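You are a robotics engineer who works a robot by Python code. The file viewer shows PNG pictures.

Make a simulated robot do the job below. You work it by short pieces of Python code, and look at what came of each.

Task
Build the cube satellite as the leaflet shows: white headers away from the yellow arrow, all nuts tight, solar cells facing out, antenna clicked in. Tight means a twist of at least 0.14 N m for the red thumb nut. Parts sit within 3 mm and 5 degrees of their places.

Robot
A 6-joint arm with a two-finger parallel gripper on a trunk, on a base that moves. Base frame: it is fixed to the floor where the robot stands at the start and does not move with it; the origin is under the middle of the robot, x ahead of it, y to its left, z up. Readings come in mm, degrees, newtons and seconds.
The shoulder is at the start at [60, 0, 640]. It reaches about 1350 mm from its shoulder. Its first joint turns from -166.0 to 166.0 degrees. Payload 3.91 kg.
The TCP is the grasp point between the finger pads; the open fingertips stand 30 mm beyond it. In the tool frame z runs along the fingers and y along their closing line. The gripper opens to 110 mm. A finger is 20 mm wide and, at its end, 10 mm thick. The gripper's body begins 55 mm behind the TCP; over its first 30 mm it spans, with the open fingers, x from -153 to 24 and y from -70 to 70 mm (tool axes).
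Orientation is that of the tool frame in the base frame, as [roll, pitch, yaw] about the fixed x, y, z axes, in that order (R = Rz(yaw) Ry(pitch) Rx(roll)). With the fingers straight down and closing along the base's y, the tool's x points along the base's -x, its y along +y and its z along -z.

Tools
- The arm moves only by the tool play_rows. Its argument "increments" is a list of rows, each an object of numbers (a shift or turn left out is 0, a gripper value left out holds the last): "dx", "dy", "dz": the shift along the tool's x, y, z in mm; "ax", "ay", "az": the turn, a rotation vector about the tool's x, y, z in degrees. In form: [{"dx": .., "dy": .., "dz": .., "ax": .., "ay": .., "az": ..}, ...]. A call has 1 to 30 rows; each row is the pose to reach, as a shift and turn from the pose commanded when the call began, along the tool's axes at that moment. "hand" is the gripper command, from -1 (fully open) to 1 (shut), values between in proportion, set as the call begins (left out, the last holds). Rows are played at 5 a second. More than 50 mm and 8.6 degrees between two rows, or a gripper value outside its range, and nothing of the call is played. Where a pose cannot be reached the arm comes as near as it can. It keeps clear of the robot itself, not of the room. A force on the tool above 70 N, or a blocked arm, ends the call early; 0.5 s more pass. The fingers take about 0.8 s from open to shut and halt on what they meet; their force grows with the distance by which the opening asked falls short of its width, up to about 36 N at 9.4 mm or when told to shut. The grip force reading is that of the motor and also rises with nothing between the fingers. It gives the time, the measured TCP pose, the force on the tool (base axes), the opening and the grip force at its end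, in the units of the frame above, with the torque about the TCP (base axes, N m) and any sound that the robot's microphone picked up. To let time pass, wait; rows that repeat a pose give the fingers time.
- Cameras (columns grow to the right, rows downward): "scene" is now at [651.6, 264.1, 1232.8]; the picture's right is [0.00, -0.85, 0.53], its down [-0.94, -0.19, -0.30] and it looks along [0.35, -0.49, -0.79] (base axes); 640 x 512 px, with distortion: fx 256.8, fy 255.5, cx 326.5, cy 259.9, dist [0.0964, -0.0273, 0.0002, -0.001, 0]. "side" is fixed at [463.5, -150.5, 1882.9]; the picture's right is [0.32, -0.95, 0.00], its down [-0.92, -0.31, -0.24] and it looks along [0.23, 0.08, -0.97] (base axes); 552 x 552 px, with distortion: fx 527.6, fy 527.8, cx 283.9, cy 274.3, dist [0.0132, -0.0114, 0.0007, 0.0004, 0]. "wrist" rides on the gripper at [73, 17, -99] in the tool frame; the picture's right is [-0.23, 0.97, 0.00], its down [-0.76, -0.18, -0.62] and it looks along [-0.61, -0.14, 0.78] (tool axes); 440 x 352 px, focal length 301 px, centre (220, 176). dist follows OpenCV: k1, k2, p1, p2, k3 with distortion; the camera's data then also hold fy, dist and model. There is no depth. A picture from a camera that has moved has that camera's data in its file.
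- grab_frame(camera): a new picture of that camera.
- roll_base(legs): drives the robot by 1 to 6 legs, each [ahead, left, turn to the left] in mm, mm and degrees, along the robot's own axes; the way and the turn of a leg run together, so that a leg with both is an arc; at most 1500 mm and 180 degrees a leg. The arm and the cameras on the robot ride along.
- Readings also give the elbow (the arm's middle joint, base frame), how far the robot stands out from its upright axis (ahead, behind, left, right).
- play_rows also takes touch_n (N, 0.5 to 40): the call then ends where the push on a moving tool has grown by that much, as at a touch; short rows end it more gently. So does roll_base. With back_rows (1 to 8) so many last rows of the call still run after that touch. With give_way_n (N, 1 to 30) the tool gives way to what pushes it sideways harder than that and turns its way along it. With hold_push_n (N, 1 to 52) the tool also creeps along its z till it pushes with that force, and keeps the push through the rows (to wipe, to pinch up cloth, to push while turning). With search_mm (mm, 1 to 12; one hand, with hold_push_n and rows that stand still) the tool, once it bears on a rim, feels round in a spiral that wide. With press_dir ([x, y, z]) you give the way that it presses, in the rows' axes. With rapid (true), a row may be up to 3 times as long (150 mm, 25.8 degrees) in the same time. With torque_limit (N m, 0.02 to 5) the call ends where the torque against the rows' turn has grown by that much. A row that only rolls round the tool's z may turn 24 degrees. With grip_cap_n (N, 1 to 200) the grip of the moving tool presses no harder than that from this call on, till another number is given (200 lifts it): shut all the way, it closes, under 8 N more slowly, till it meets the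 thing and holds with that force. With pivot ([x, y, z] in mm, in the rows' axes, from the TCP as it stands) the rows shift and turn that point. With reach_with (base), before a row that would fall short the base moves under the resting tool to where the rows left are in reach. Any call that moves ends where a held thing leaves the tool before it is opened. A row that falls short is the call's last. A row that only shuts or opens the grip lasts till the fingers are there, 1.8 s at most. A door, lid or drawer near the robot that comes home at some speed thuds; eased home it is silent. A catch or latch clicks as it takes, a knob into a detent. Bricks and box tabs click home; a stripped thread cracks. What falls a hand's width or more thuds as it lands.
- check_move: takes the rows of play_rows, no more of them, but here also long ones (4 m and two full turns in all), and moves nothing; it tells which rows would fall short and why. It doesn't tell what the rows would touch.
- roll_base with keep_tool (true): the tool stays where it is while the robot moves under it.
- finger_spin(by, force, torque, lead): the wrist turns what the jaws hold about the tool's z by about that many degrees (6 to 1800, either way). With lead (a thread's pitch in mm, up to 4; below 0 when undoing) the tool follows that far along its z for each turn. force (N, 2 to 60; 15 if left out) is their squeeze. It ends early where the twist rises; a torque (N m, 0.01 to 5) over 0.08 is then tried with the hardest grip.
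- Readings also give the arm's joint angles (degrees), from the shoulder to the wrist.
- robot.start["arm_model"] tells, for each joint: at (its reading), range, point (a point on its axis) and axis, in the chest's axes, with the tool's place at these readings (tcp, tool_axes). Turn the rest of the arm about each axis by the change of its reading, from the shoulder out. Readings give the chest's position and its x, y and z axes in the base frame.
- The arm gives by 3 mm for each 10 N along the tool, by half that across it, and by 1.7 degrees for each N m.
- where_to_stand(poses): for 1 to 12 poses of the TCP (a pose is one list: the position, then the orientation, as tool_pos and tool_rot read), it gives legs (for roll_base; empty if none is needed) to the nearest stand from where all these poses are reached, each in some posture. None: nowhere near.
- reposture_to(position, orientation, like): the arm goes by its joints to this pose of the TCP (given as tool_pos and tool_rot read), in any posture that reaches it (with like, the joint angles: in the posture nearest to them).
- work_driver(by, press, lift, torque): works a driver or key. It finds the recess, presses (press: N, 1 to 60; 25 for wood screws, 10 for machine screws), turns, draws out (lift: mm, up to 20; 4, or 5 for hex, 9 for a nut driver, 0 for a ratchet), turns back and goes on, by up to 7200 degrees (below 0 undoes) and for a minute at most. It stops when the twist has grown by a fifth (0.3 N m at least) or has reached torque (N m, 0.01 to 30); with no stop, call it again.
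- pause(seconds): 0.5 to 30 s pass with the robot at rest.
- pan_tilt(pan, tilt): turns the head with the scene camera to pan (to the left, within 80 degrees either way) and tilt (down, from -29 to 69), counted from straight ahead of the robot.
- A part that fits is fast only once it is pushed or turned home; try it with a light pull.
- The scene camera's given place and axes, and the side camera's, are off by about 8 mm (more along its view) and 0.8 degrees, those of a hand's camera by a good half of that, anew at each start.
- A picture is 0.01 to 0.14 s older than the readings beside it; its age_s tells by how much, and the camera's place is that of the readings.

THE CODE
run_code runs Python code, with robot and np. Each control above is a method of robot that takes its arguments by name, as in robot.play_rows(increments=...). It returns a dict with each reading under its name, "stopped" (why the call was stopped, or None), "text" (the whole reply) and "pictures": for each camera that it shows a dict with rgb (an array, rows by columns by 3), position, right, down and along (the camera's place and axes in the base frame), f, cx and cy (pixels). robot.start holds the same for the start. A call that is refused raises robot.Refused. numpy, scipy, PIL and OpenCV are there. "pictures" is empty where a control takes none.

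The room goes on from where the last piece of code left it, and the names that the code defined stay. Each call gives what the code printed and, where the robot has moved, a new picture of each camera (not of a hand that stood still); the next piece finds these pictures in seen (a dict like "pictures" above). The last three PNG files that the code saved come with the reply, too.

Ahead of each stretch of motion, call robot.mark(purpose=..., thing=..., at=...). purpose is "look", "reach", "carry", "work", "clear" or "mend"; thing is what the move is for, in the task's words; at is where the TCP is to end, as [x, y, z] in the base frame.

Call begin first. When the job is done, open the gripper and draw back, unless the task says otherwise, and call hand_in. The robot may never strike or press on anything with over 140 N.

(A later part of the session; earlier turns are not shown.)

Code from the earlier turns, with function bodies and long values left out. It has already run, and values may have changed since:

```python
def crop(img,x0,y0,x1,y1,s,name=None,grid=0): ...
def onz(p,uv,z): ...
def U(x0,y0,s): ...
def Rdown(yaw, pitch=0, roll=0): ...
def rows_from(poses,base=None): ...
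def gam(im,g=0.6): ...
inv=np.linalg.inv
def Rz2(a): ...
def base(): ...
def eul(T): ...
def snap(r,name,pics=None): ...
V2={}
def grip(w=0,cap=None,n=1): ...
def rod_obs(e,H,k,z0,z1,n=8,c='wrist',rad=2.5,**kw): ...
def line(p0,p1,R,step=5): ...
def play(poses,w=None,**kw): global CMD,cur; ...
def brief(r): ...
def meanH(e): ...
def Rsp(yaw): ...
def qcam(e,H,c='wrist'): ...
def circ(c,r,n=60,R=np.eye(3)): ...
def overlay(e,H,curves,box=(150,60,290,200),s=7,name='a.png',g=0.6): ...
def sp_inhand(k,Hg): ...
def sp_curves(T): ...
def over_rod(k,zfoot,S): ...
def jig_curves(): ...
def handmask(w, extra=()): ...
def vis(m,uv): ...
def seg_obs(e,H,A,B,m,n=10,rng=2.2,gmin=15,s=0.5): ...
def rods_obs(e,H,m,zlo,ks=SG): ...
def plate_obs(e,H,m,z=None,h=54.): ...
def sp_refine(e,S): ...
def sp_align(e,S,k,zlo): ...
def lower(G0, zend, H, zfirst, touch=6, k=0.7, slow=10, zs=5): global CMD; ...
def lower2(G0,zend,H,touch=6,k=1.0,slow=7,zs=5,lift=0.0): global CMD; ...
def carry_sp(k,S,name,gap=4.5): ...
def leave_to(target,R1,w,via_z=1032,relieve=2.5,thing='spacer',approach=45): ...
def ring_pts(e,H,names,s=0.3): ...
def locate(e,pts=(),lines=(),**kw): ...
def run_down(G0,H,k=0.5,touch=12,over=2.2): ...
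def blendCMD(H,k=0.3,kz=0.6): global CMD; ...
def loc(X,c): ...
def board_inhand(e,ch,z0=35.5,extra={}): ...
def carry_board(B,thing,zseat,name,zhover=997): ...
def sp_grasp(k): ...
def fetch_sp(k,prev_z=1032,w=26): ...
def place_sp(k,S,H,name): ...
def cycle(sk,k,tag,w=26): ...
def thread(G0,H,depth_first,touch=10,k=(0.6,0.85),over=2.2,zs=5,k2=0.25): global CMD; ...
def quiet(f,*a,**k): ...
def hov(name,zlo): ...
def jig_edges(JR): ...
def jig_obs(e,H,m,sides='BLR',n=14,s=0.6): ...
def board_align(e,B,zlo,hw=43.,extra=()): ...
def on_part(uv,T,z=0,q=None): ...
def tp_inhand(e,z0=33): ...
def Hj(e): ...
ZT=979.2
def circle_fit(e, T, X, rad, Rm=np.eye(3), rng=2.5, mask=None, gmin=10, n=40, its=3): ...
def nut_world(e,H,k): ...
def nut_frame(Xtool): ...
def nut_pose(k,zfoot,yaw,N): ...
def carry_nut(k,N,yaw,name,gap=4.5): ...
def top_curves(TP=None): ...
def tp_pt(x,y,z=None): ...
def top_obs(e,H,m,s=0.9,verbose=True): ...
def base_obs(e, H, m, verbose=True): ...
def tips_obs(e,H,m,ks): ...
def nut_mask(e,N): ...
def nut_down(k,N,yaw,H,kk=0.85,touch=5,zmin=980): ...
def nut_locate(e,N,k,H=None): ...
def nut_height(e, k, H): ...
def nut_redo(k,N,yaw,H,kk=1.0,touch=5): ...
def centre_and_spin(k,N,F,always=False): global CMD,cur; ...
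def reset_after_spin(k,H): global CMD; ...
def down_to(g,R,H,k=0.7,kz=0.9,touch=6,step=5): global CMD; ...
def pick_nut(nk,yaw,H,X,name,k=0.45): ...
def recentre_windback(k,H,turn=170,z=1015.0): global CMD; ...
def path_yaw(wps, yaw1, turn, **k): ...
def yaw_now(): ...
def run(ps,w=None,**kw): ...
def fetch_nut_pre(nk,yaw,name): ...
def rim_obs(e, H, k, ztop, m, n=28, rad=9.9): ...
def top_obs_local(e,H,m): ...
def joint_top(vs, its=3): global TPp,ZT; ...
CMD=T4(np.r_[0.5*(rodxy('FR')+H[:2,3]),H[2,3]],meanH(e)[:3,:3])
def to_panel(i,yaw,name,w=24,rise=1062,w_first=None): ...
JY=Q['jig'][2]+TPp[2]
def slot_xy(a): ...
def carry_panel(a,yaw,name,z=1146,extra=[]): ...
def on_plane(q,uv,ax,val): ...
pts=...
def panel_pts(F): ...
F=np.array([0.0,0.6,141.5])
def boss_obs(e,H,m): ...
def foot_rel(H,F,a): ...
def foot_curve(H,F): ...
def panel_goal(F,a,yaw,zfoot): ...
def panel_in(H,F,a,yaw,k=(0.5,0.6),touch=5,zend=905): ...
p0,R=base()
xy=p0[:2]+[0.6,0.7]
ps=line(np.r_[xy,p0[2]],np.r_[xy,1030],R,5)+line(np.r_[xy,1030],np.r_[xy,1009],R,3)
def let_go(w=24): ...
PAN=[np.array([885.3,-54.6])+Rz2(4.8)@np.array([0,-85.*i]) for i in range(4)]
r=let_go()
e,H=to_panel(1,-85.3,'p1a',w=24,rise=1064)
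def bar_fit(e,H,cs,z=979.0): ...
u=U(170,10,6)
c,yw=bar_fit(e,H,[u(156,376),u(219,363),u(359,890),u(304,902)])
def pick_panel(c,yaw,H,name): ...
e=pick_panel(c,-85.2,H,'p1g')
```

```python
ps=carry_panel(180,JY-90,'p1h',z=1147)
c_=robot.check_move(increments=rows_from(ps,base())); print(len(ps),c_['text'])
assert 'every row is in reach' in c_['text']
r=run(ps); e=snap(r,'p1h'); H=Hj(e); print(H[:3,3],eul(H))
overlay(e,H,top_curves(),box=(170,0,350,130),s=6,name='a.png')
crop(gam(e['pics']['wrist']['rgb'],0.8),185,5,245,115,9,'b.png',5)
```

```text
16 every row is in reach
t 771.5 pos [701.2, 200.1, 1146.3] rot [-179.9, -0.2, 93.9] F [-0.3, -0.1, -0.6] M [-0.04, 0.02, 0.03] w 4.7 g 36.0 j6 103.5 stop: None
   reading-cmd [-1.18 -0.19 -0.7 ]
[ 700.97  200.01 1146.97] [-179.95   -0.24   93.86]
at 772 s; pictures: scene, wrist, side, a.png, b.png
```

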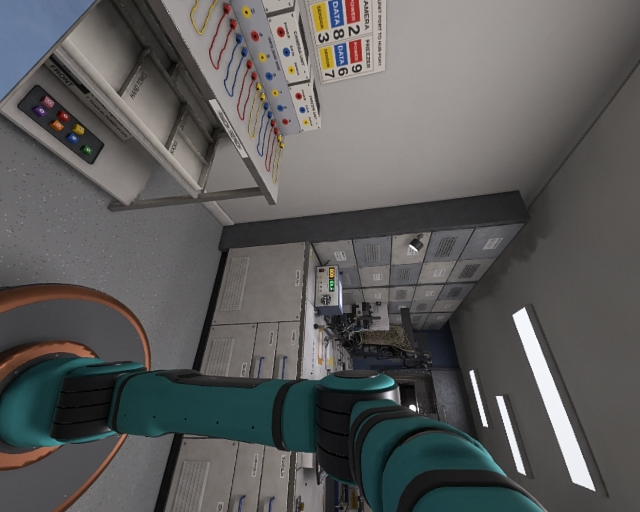

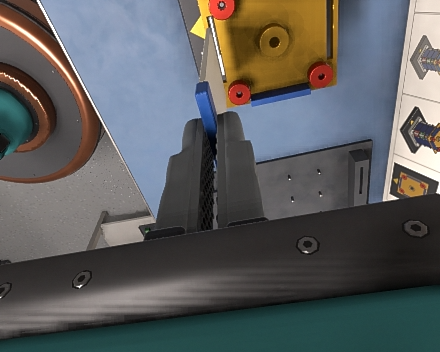

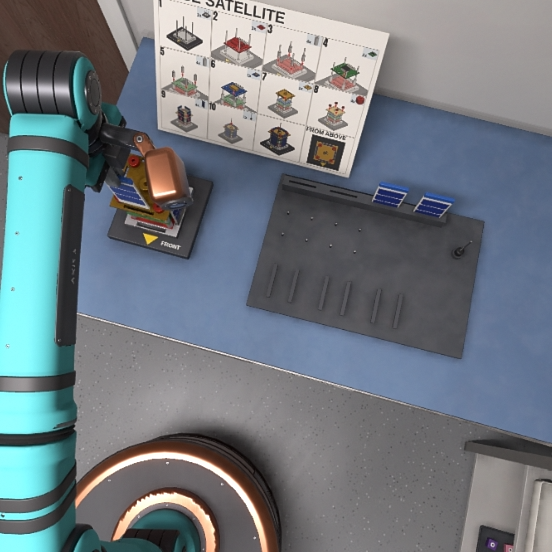

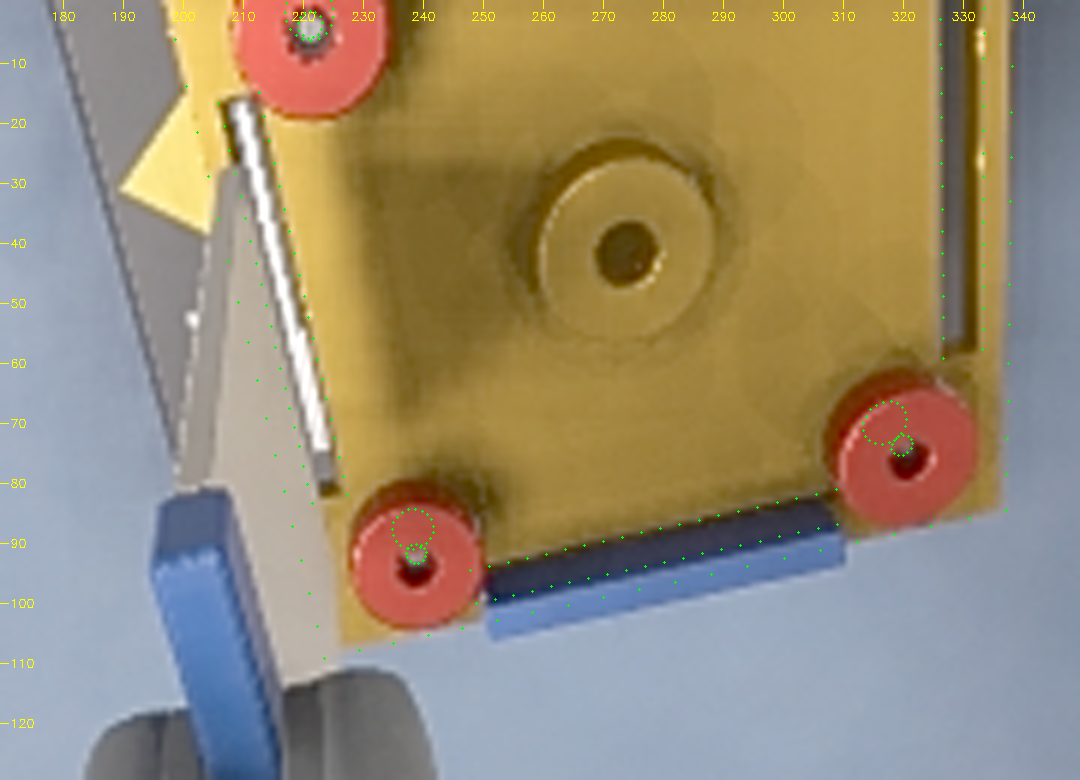

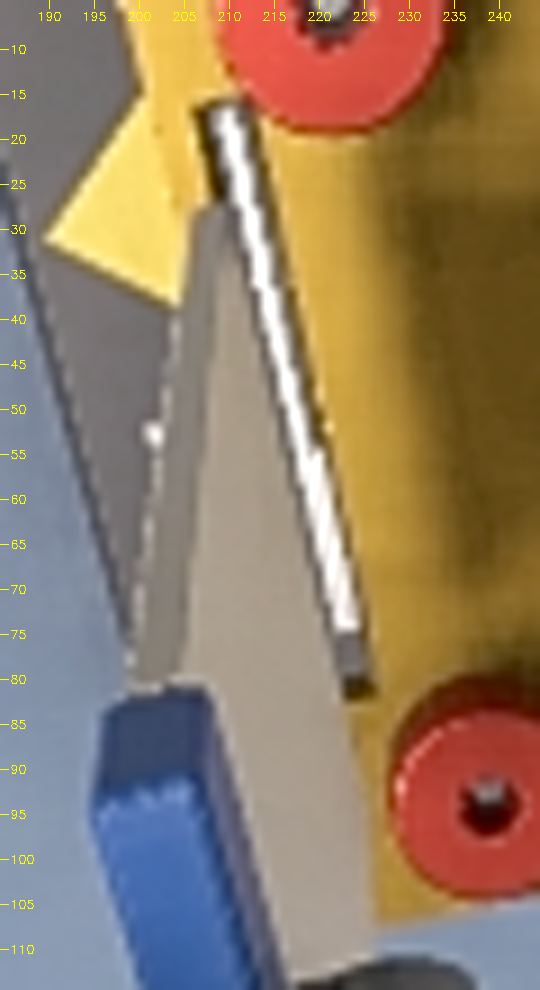

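```python
def foot_fit(e,uvs,zb,sgn=1):
    qt=qcam(e,np.eye(4)); X=np.array([on_plane(qt,v,2,zb) for v in uvs]); print('foot corners',X.round(2).tolist())
    return np.array([X[:,0].mean()-26.6,X[:,1].mean(),zb])
print(foot_fit(V2['p0h'],[pts['nb_m'],pts['nb_p']],141.5))
ub=U(185,5,9)
F=foot_fit(e,[ub(196,207),ub(229,200)],142.0); print(F)
def bar_pts(a): return np.array([tp_pt(*(Rz2(a)@np.array([47.5+sx*3.2,sy*28])),z) for sx in(-1,1) for sy in(-1,1) for z in(ZT,ZT+15)])
def tool_pts(H,X): return (inv(H)@np.c_[X,np.ones(len(X))].T).T[:,:3]
def loc_top(e,F,done,w=4.7):
    H=Hj(e); m=handmask(w,([panel_pts(F)] if F is not None else [])+[tool_pts(H,bar_pts(a)) for a in done])
    L=top_obs(e,H,m)+boss_obs(e,H,m); return locate(e,lines=L)
H1=loc_top(e,F,[-90]); foot_rel(H,F,180); foot_rel(H1,F,180)
```

```text
foot corners [[27.02, -1.01, 141.5], [26.8, 2.08, 141.5]]
[  0.31   0.53 141.5 ]
foot corners [[24.99, -0.68, 142.0], [24.88, 2.12, 142.0]]
[ -1.67   0.72 142.  ]
  top 0 in [ 0.  -0.1 -0.   0.1  0.1  0.1]
  top 0 out [-0.5 -0.6 -0.6 -0.8 -0.6 -0.7]
  top 0 edge [-0.8 -0.6 -0.1 -0.  -0.2]
  top 180 edge [0.2]
  top 270 edge [-0.5  0.1]
  boss [-0.1 -0.3 -0.3 -0.2 -0.3 -0.1 -0.   0.1  0.1  0.2  0.1  0.1  0.3  0.2 -0.2 -0.1 -0.2 -0.5]
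locate: corr [ 0.21  0.4  -0.13 -0.02  0.01 -0.01] sd [0.33 0.29 0.53 0.08 0.08 0.08] maxres 0.6
  H [ 701.11  199.94 1146.95] [-179.97   -0.24   93.87] H-cmd [-1.27 -0.34 -0.05]
foot: outward 0.83 along 1.27 above plate 25.5; yaw err 0.27
foot: outward 0.64 along 1.33 above plate 25.5; yaw err 0.28
at 772 s; pictures: none, as the robot has not moved
```

```python
def slot_xy(a): return tp_pt(*(Rz2(a)@np.array([47.25,0])))[:2]
def panel_in(H,F,a,yaw,k=(0.7,0.7),touch=5,zend=905,k2=0.6):
    R=Rdown(yaw); G=panel_goal(F,a,yaw,ZT)
    err=(H@np.r_[F,1])[:3]-(CMD@np.r_[F,1])[:3]; e0=H[:3,3]-CMD[:3,3]
    xy=G[:2,3]-np.array(k)*err[:2]; z0=CMD[2,3]; ze=G[2,3]-0.5*err[2]
    G2=panel_goal(F*[0.6,0.3,1],a,yaw,ZT); xy2=G2[:2,3]-k2*(e0[:2]*0.6+err[:2]*0.4)
    print('err',err,'xy',xy,xy2,'from',CMD[:2,3])
    ps=line(np.r_[xy,z0],np.r_[xy,ze+5],R,5)
    ps+=line(ps[-1][0],np.r_[xy,ze-4],R,3)
    ps+=line(ps[-1][0],np.r_[xy2,ze-(ZT-zend)],R,5)
    assert len(ps)<=30,len(ps)
    return play(ps,touch_n=touch)
r=panel_in(H1,F,180,JY-90)
e=snap(r,'p1i'); zt=r['tool_pos'][2]-ZT; H1=loc_top(e,np.array([F[0],0.3,min(zt+2,142)]),[-90]); foot_rel(H1,F,180); foot_rel(H1,np.array([F[0]*0.65,F[1]*0.1,zt]),180)
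overlay(e,H1,top_curves(),box=(160,0,340,170),s=5.5,name='a.png');
```

```text
err [-1.37  0.25 -0.06] xy [702.77 201.74] [703.14 201.35] from [702.38 200.29]
t 776.6 pos [702.1, 201.2, 1048.0] rot [180.0, -0.1, 93.9] F [-0.4, 0.5, 0.4] M [0.1, -0.04, 0.02] w 4.7 g 35.9 j6 103.6 stop: None
   reading-cmd [-1.04 -0.15  0.97]
  top 0 in [-0.3  0.3 -0.2  0.2  0.2  0.4  0.4]
  top 0 out [0.2 0.3 0.3 0.2 0.1 0.  0.3 0.1]
  top 0 edge [0.  0.  0.2 0.4 0.5 0.5]
  top 90 in [0. 0.]
  top 180 edge [-0.4 -0.9]
  boss [ 0.2  0.5  0.5  0.3  0.4  0.2  0.1 -0.1 -0.2 -0.4 -0.5 -0.4 -0.2 -0.4 -0.2 -0.2  0.   0.1]
locate: corr [ 0.19  0.07 -0.25 -0.01  0.   -0.01] sd [0.23 0.18 0.37 0.08 0.08 0.08] maxres 0.6
  H [ 702.47  200.9  1048.51] [179.91  -0.09  93.87] H-cmd [-0.67 -0.45  1.48]
foot: outward -0.82 along 0.84 above plate -73.0; yaw err 0.28
foot: outward -0.06 along 0.37 above plate 0.5; yaw err 0.28
at 777 s; pictures: scene, wrist, side, a.png
```

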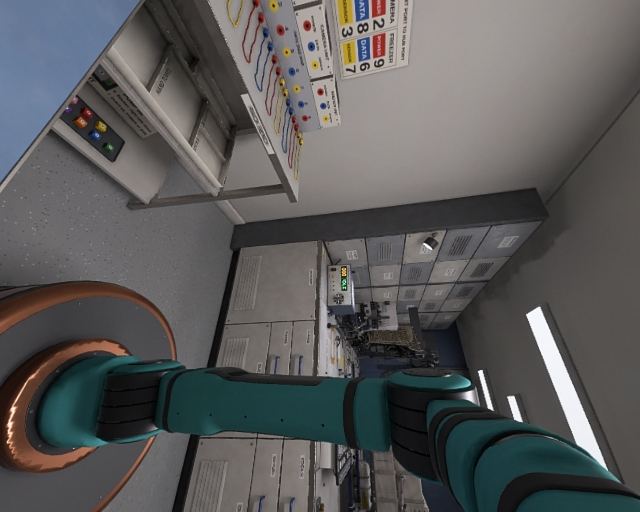

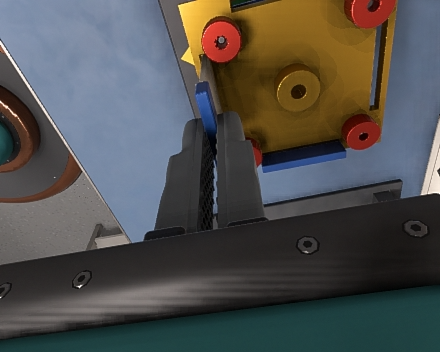

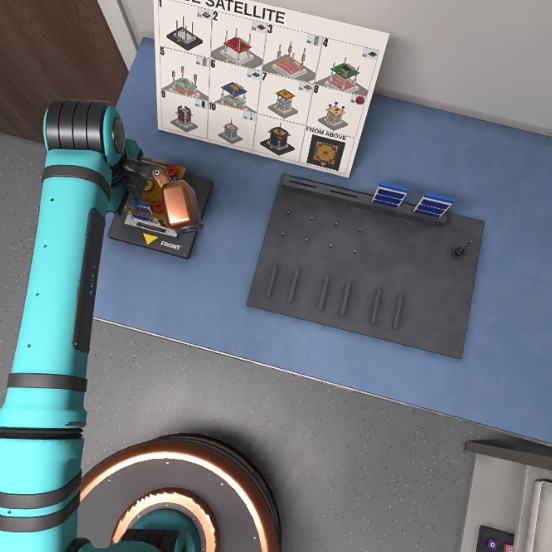

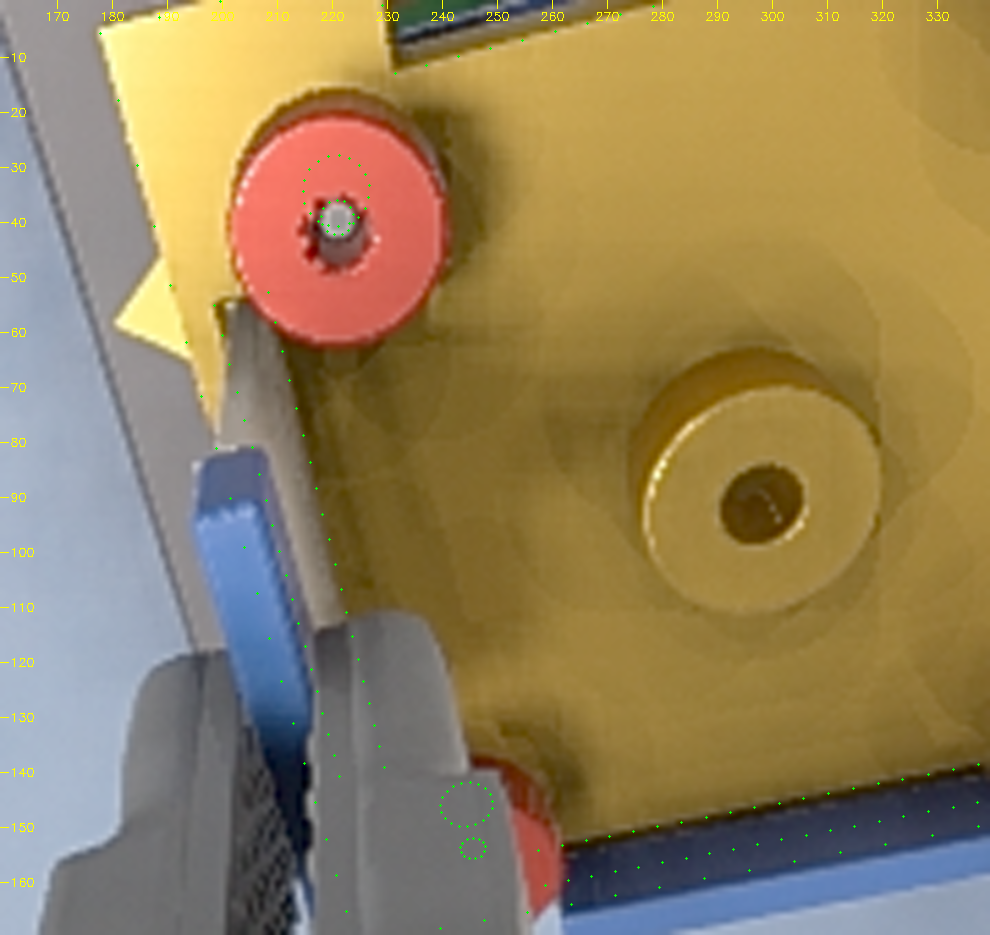

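```python
def panel_home(F,d=(0,0)):
    p0,R=base(); xy=p0[:2]+np.array(d); zb=872.1+F[2]
    ps=line(np.r_[xy,p0[2]],np.r_[xy,zb+16],R,5)+line(np.r_[xy,zb+16],np.r_[xy,zb-5],R,3)
    return play(ps,touch_n=8)
r=panel_home(F,(-0.1,0.2))
e=snap(r,'p1j'); H=Hj(e); foot_rel(H,F,180); print('foot z',H[2,3]-F[2])
overlay(e,H,[],box=(160,20,340,200),s=5,name='a.png');
```

```text
t 779.1 pos [701.8, 201.5, 1013.7] rot [179.7, -0.1, 93.7] F [0.4, 1.6, 7.9] M [0.15, -0.03, 0.01] w 4.7 g 36.4 j6 103.6 stop: None
   reading-cmd [-1.24 -0.05  4.6 ]
foot: outward -0.72 along 0.57 above plate -107.8; yaw err 0.12
foot z 871.7178125599124
at 779 s; pictures: scene, wrist, side, a.png
```

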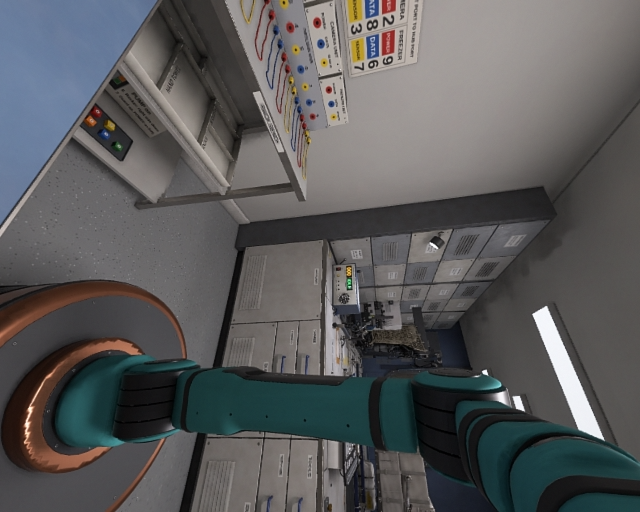

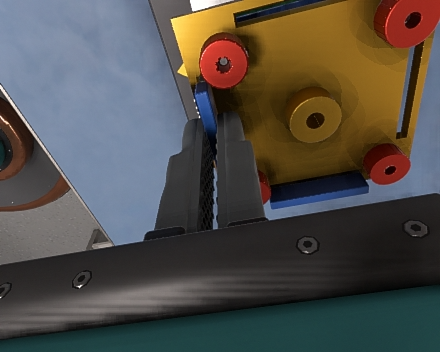

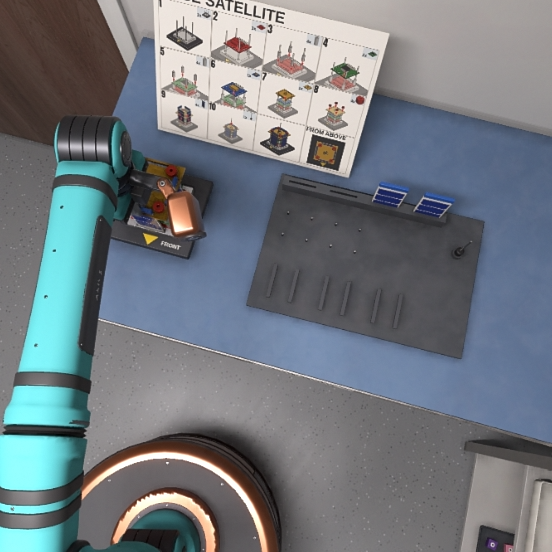

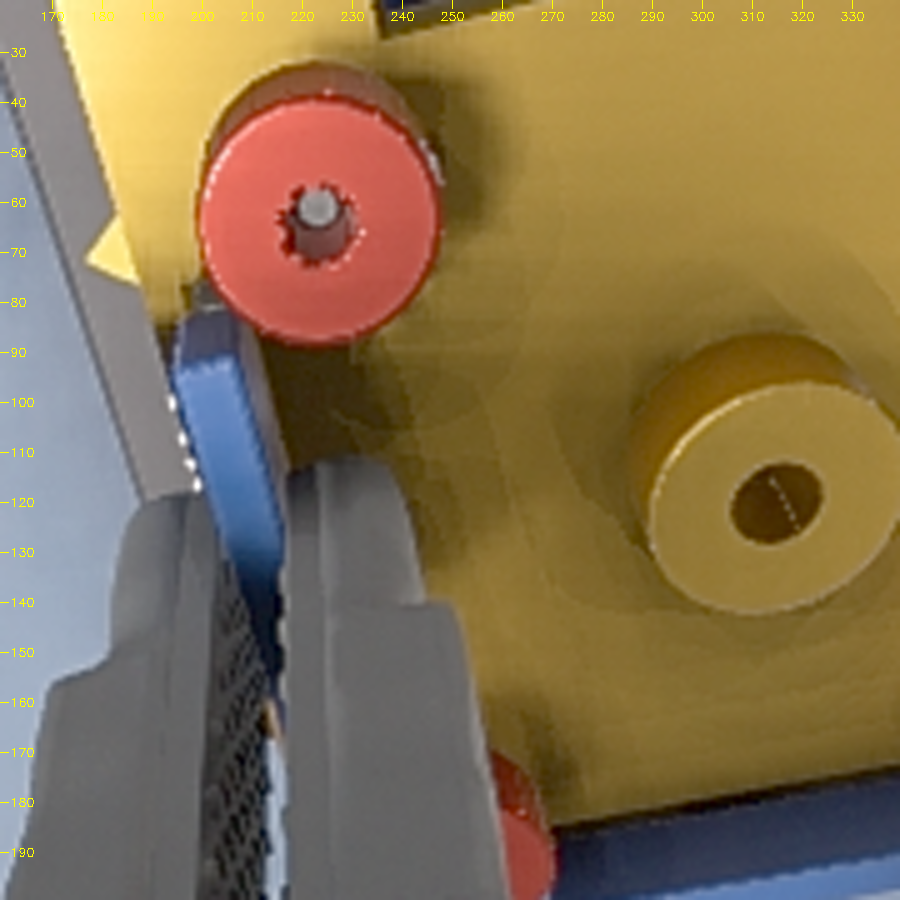

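```python
def let_go(w=24,up=0):
    p0,R=base(); robot.mark(purpose='clear',thing='solar panel',at=(p0+[0,0,45]).tolist())
    return play([(p0+[0,0,up],R)],w=w)
r=let_go(up=2.5); snap(r,'p1r')
crop(gam(V2['p1r']['pics']['wrist']['rgb'],0.7),160,40,280,200,6,'b.png',10)
PAN=[np.array([885.4,-54.4])+Rz2(5)@np.array([0,-85.*i]) for i in range(4)]
e,H=to_panel(2,-85.2,'p2a',w=24,rise=1064)
crop(gam(e['pics']['wrist']['rgb'],0.7),170,10,270,180,6,'a.png',10)
```

```text
t 779.9 pos [701.8, 200.8, 1012.0] rot [179.8, -0.1, 93.7] F [0.2, -0.4, -0.1] M [0.03, 0.0, 0.01] w 23.8 g 0.0 j6 103.6 stop: None
   reading-cmd [-1.24 -0.75  0.4 ]
t 784.1 pos [901.3, -224.0, 1023.6] rot [-180.0, -0.1, 94.9] F [-0.2, 0.1, -0.2] M [-0.02, 0.0, 0.01] w 23.8 g 0.0 j6 70.2 stop: None
   reading-cmd [ 1.08 -0.25  0.6 ]
[ 901.31 -224.17 1023.65] [-179.98   -0.08   94.92]
at 784 s; pictures: scene, wrist, side, b.png, a.png
```

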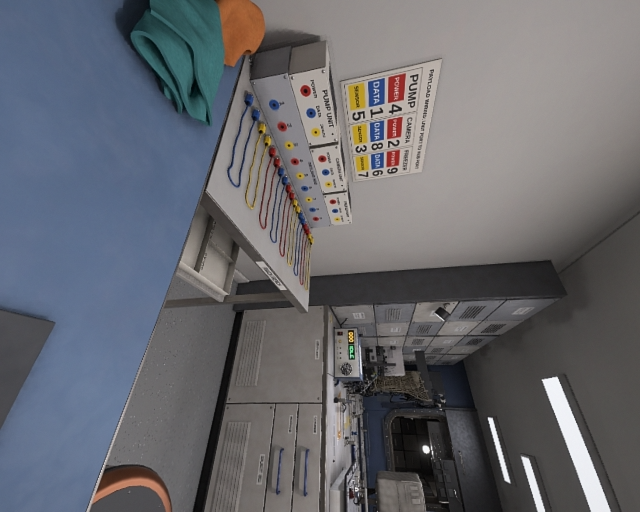

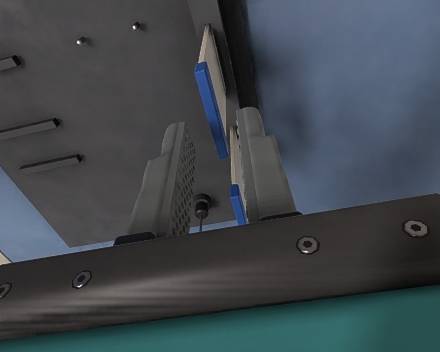

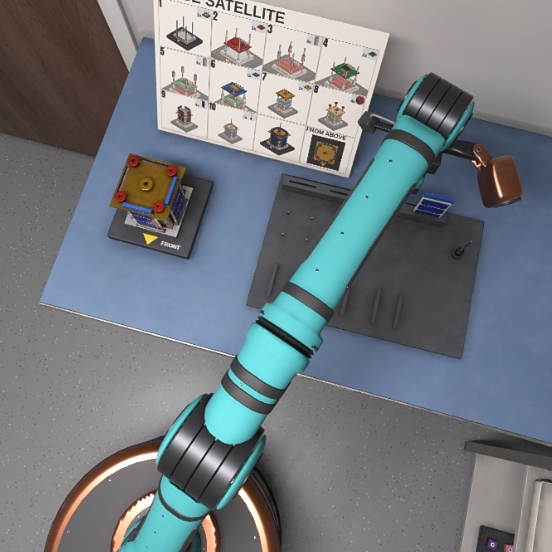

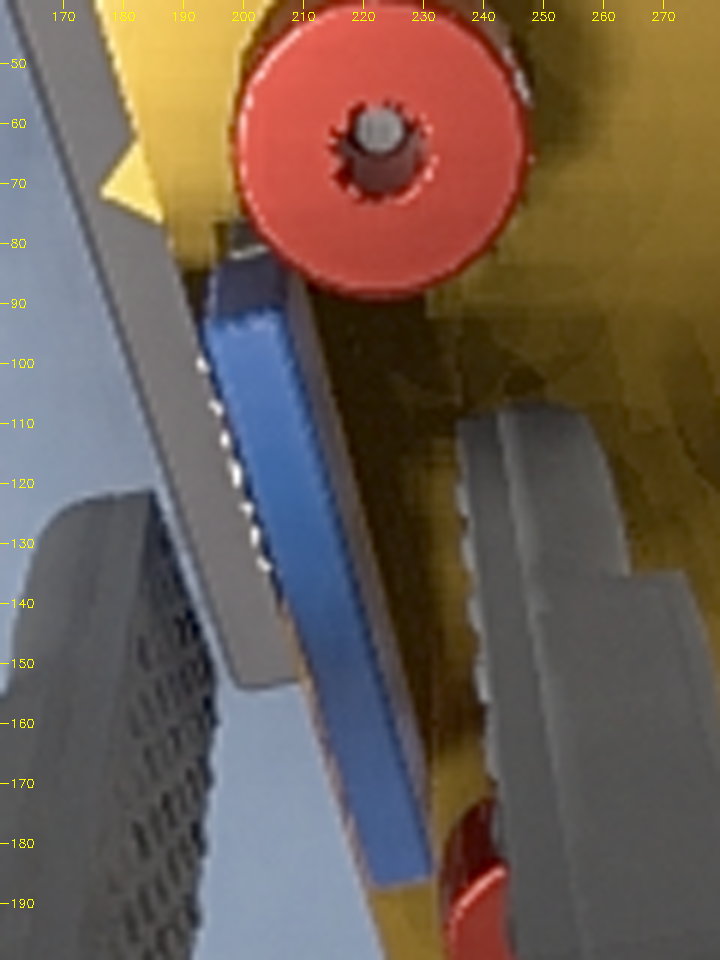

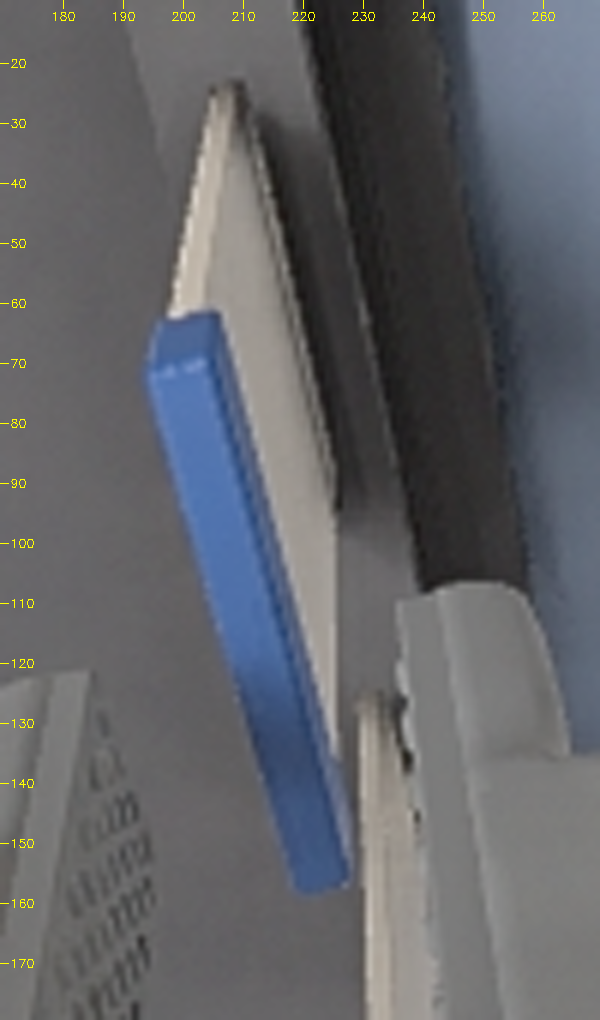

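```python
u=U(170,10,6)
c,yw=bar_fit(e,H,[u(146,373),u(208,360),u(350,885),u(295,897)])
assert np.linalg.norm(c[:2]-PAN[2])<3
e=pick_panel(c+[0,-0.5,0],-85.1,H,'p2g'); Hg=meanH(e)
crop(gam(e['pics']['wrist']['rgb'],0.7),170,10,270,150,7,'a.png',10)
ps=carry_panel(0,JY+90,'p2h',z=1147)
print(len(ps),[(p.round(0).tolist(),round(float(np.degrees(np.arctan2(-R_[1,0],-R_[0,0]))))) for p,R_ in ps])
if len(ps)<=30: print(robot.check_move(increments=rows_from(ps,base()))['text'])
```

```text
[[895.0, -197.5, 979.0], [900.1, -197.2, 979.0], [905.0, -250.5, 979.0], [899.4, -251.1, 979.0]] [ 899.87 -224.05  979.  ] len 53.8 53.5 yaw -85.04
t 785.6 pos [900.5, -225.0, 997.8] rot [-180.0, -0.1, 94.9] F [-0.3, 0.5, -0.2] M [-0.02, -0.03, 0.01] w 23.8 g 0.1 j6 70.1 stop: None
   reading-cmd [ 0.63 -0.45 -1.5 ]
t 786.7 pos [900.5, -225.2, 997.8] rot [-179.9, -0.2, 95.2] F [0.6, 0.5, 0.1] M [0.01, -0.06, -0.02] w 4.7 g 36.2 j6 69.7 stop: None
    ['mean force: [-0.14, 0.02, -0.04]']
   reading-cmd [ 0.63 -0.65 -1.5 ]
[ 900.77 -225.08  997.79] [-179.95   -0.21   95.29]
33 [([900.0, -225.0, 1006.0], -85), ([900.0, -225.0, 1020.0], -85), ([900.0, -225.0, 1037.0], -85), ([900.0, -224.0, 1054.0], -85), ([899.0, -221.0, 1070.0], -85), ([897.0, -213.0, 1085.0], -85), ([894.0, -200.0, 1095.0], -85), ([890.0, -184.0, 1101.0], -82), ([886.0, -168.0, 1105.0], -74), ([883.0, -152.0, 1109.0], -66), ([879.0, -136.0, 1113.0], -58), ([875.0, -120.0, 1118.0], -50), ([871.0, -104.0, 1122.0], -41), ([867.0, -88.0, 1126.0], -33), ([864.0, -72.0, 1130.0], -25), ([860.0, -56.0, 1135.0], -17), ([856.0, -40.0, 1139.0], -9), ([852.0, -24.0, 1143.0], -1), ([848.0, -8.0, 1147.0], 8), ([844.0, 8.0, 1150.0], 16), ([840.0, 24.0, 1151.0], 24), ([836.0, 41.0, 1152.0], 32), ([832.0, 58.0, 1152.0], 40), ([829.0, 74.0, 1151.0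], 49), ([825.0, 91.0, 1151.0], 57), ([821.0, 107.0, 1150.0], 65), ([817.0, 124.0, 1150.0], 73), ([813.0, 140.0, 1149.0], 81), ([809.0, 157.0, 1149.0], 89), ([805.0, 173.0, 1148.0], 94), ([801.0, 190.0, 1148.0], 94), ([798.0, 201.0, 1147.0], 94), ([797.0, 206.0, 1147.0], 94)]
at 787 s; pictures: scene, wrist, side, a.png
```

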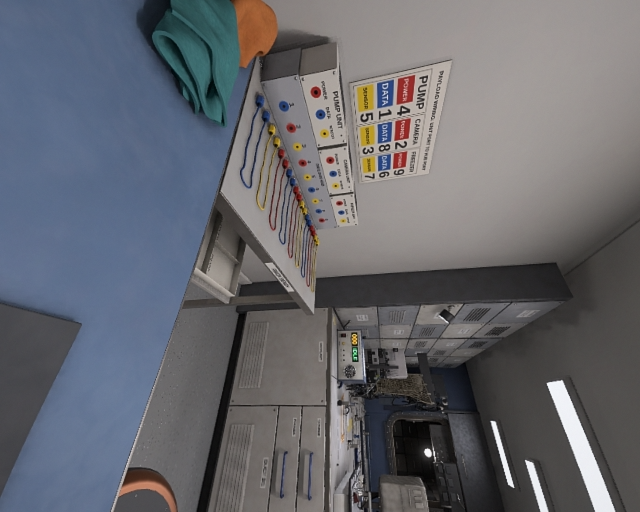

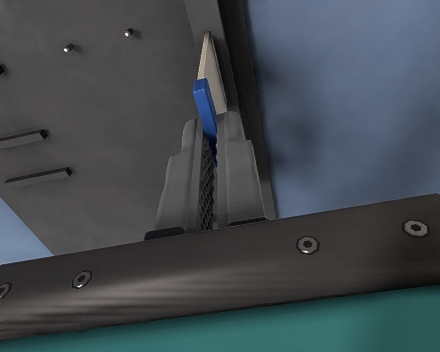

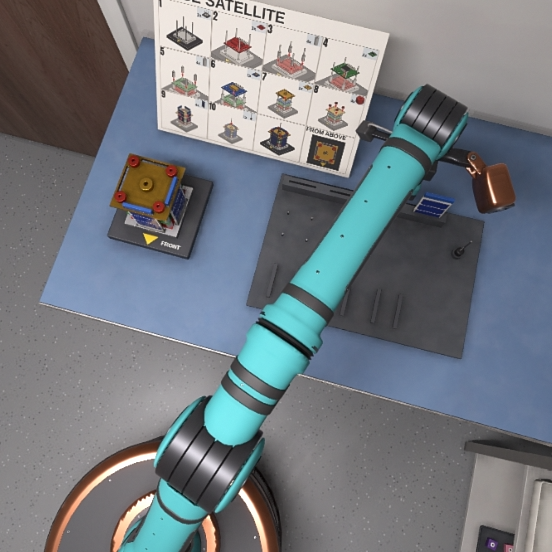

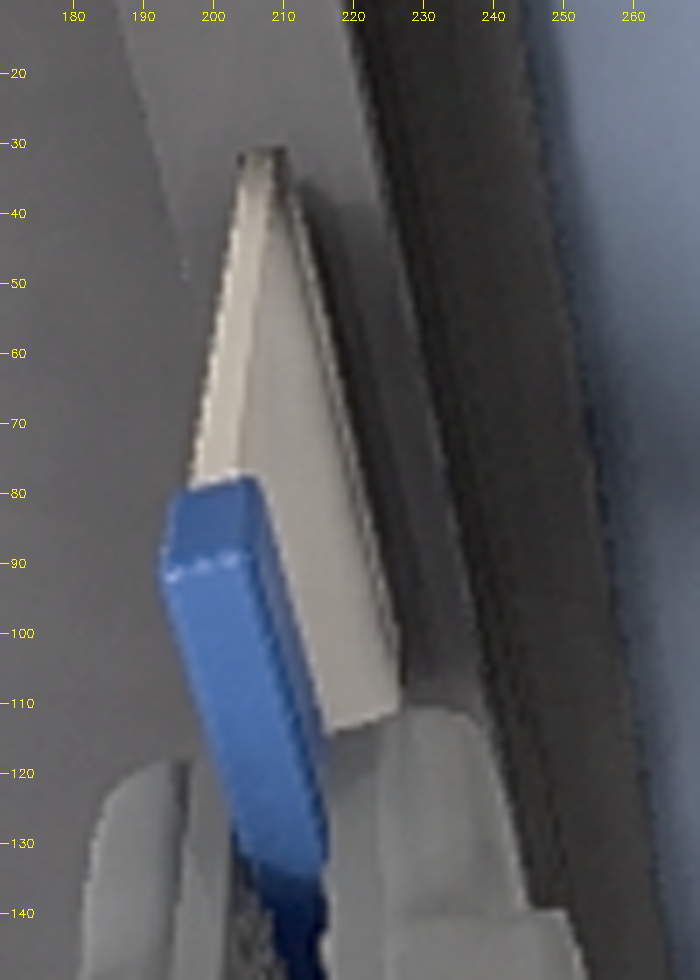

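```python
def carry_panel(a,yaw,z=1146,span=(0.15,0.97),turn=None):
    p0,_=base(); s=slot_xy(a)
    robot.mark(purpose='carry',thing='solar panel',at=[*s.tolist(),1013.])
    wps=[np.r_[p0[:2],1090],np.r_[p0[:2]*0.45+s*0.55,z+6],np.r_[s,z]]
    return path_yaw(wps,yaw,yaw-yaw_now() if turn is None else turn,blend=40,rot_span=span,step=36)
ps=carry_panel(0,JY+90,z=1145)
c_=robot.check_move(increments=rows_from(ps,base())); print(len(ps),c_['text'])
assert 'every row is in reach' in c_['text']
r=run(ps); e=snap(r,'p2h'); H=Hj(e); print(H[:3,3],eul(H))
overlay(e,H,top_curves(),box=(170,0,350,130),s=6,name='a.png')
crop(gam(e['pics']['wrist']['rgb'],0.8),185,5,245,115,9,'b.png',5)
```

```text
29 every row is in reach
t 793.9 pos [795.4, 205.3, 1145.2] rot [-179.7, 0.1, -86.3] F [0.4, -0.2, -0.3] M [0.0, 0.01, -0.02] w 4.7 g 35.7 j6 -77.9 stop: None
   reading-cmd [-1.55 -0.92  0.2 ]
[ 793.87  205.12 1145.26] [-179.74    0.13  -86.38]
at 794 s; pictures: scene, wrist, side, a.png, b.png
```

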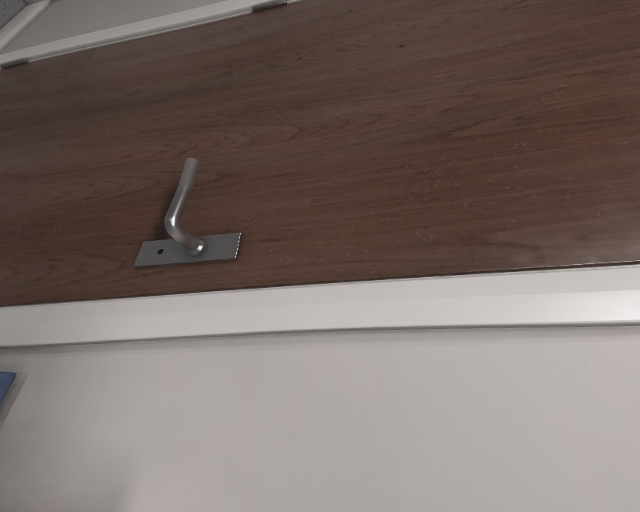

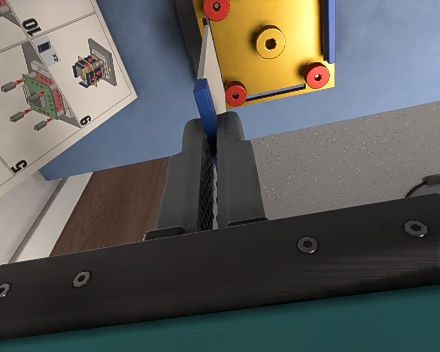

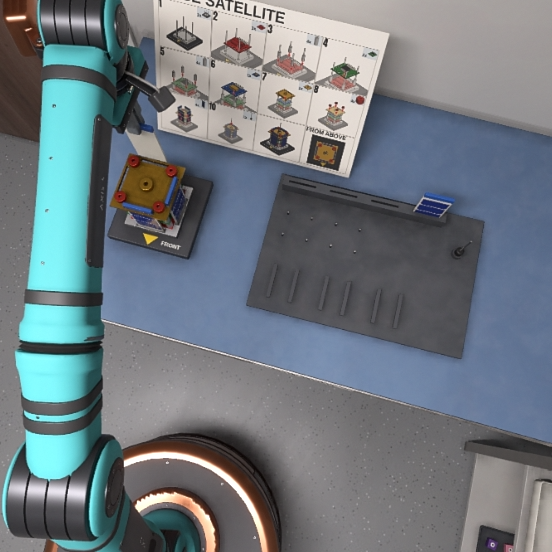

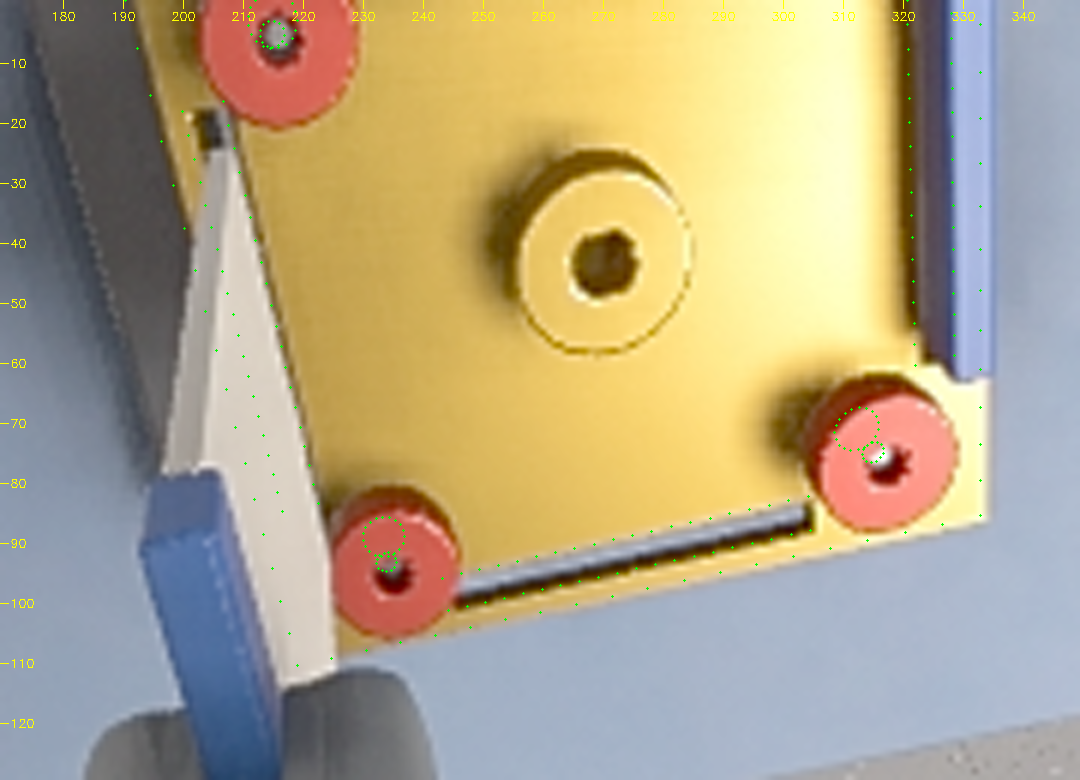

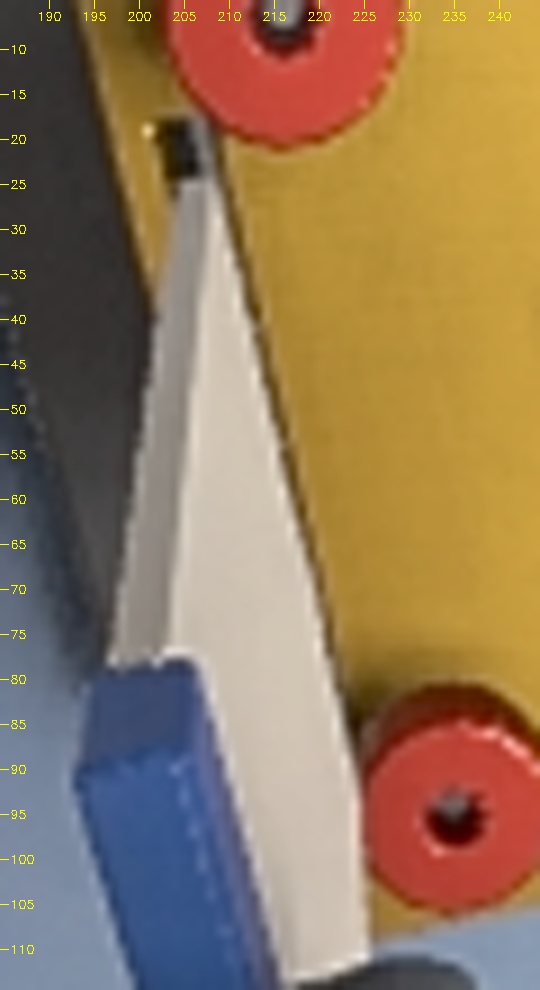

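```python
F=foot_fit(e,[ub(178,183),ub(211,176)],139.8); print(F)
H1=loc_top(e,F,[-90,180]); foot_rel(H,F,0); foot_rel(H1,F,0)
overlay(e,H1,top_curves()+[circ(tp_pt(0,0,ZT+12),4.2),circ(tp_pt(0,0,ZT+12),12)],box=(170,0,350,130),s=6,name='a.png');
```

```text
foot corners [[27.52, -1.48, 139.8], [27.41, 1.28, 139.8]]
[  0.86  -0.1  139.8 ]
  top 0 edge [-0.7]
  top 90 in [0.2 0.2 0.3 0.4 0.3 0.4]
  top 90 out [0.3 0.2 0.2 0.3 0.2 0.3 0.3 0.3]
  top 90 edge [0.1 0.6 0.6 0.7 0.7 0.8]
  top 180 edge [0.9]
  boss [-0.8 -1.  -0.6 -0.3  0.3  0.3  0.7  1.6  1.4  1.1  1.5  1.1  0.8 -0.6 -0.4 -0.2 -0.5 -0.6]
locate: corr [ 0.35 -0.4   0.24  0.02  0.02 -0.01] sd [0.33 0.31 0.56 0.08 0.08 0.08] maxres 0.7
  H [ 794.53  205.09 1144.87] [-179.72    0.11  -86.37] H-cmd [-2.41 -1.12 -0.13]
foot: outward -2.41 along -1.44 above plate 26.0; yaw err 0.03
foot: outward -1.69 along -1.55 above plate 25.6; yaw err 0.05
at 794 s; pictures: a.png
```

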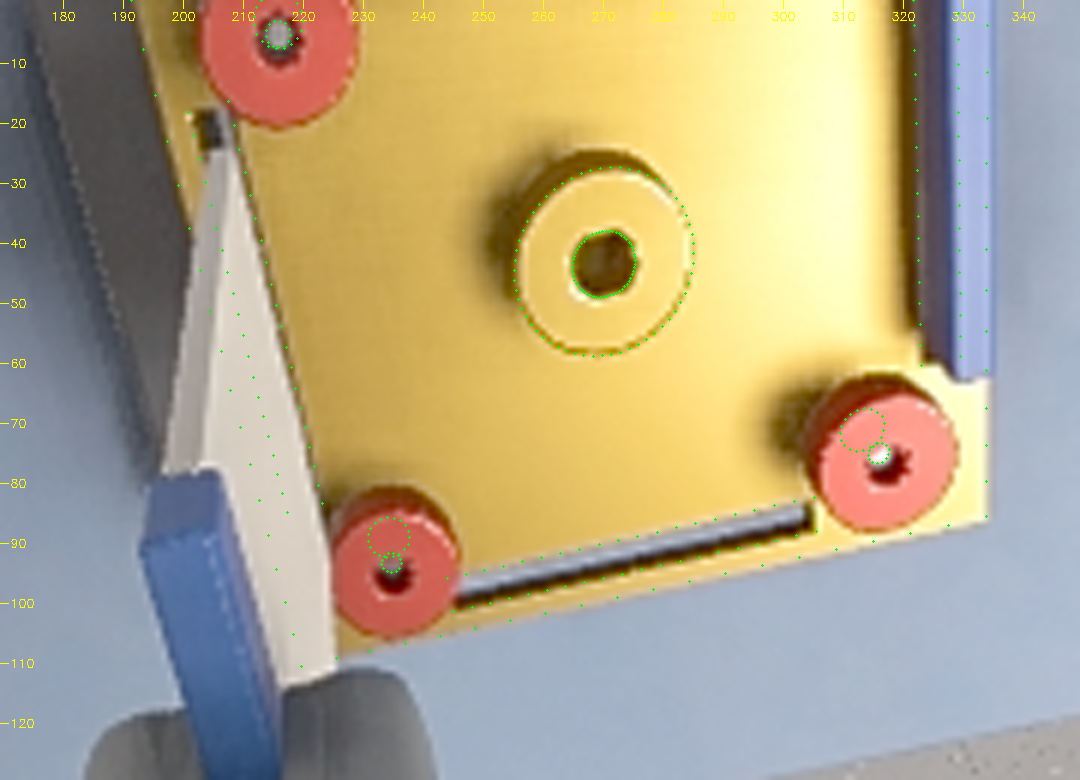

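```python
r=panel_in(H1,F,0,JY+90,k=(0.72,0.8))
e=snap(r,'p2i'); zt=r['tool_pos'][2]-ZT; H1=loc_top(e,np.array([F[0],0.0,min(zt+2,142)]),[-90,180]); foot_rel(H1,F,0); foot_rel(H1,np.array([F[0],-0.3,zt]),0)
overlay(e,H1,top_curves(),box=(160,0,340,170),s=5.5,name='a.png');
```

```text
err [-1.74 -0.8  -0.13] xy [798.05 207.71] [798.17 207.33] from [796.95 206.22]
t 798.9 pos [796.6, 207.3, 1046.7] rot [-179.6, 0.3, -86.2] F [2.9, 2.5, 1.1] M [0.22, -0.16, -0.1] w 4.7 g 35.4 j6 -78.2 stop: None
   reading-cmd [-1.57 -0.03  1.83]
  top 0 edge [-1.7 -1.6]
  top 90 in [1.6 1.7 1.9 1.9 1.8 1.8 1.9]
  top 90 out [-0.   0.1  0.1  0.1  0.   0.1  0.2]
  top 90 edge [-0.  -0.1  0.   0.3  2. ]
  top 180 edge [-0.7]
  boss [-1.3 -1.5 -0.8 -0.5  0.1 -0.   1.   1.5  1.5  1.6  1.   1.2 -0.3 -0.7 -0.1 -0.6 -0.9]
locate: corr [ 0.45 -0.37  0.12  0.01  0.02 -0.03] sd [0.31 0.19 0.45 0.08 0.08 0.08] maxres 2.0
  H [ 795.92  206.56 1046.49] [-179.57    0.32  -86.1 ] H-cmd [-2.25 -0.77  1.63]
foot: outward 0.14 along 0.32 above plate -72.8; yaw err 0.31
foot: outward -0.20 along -0.08 above plate -0.2; yaw err 0.31
at 799 s; pictures: scene, wrist, side, a.png
```

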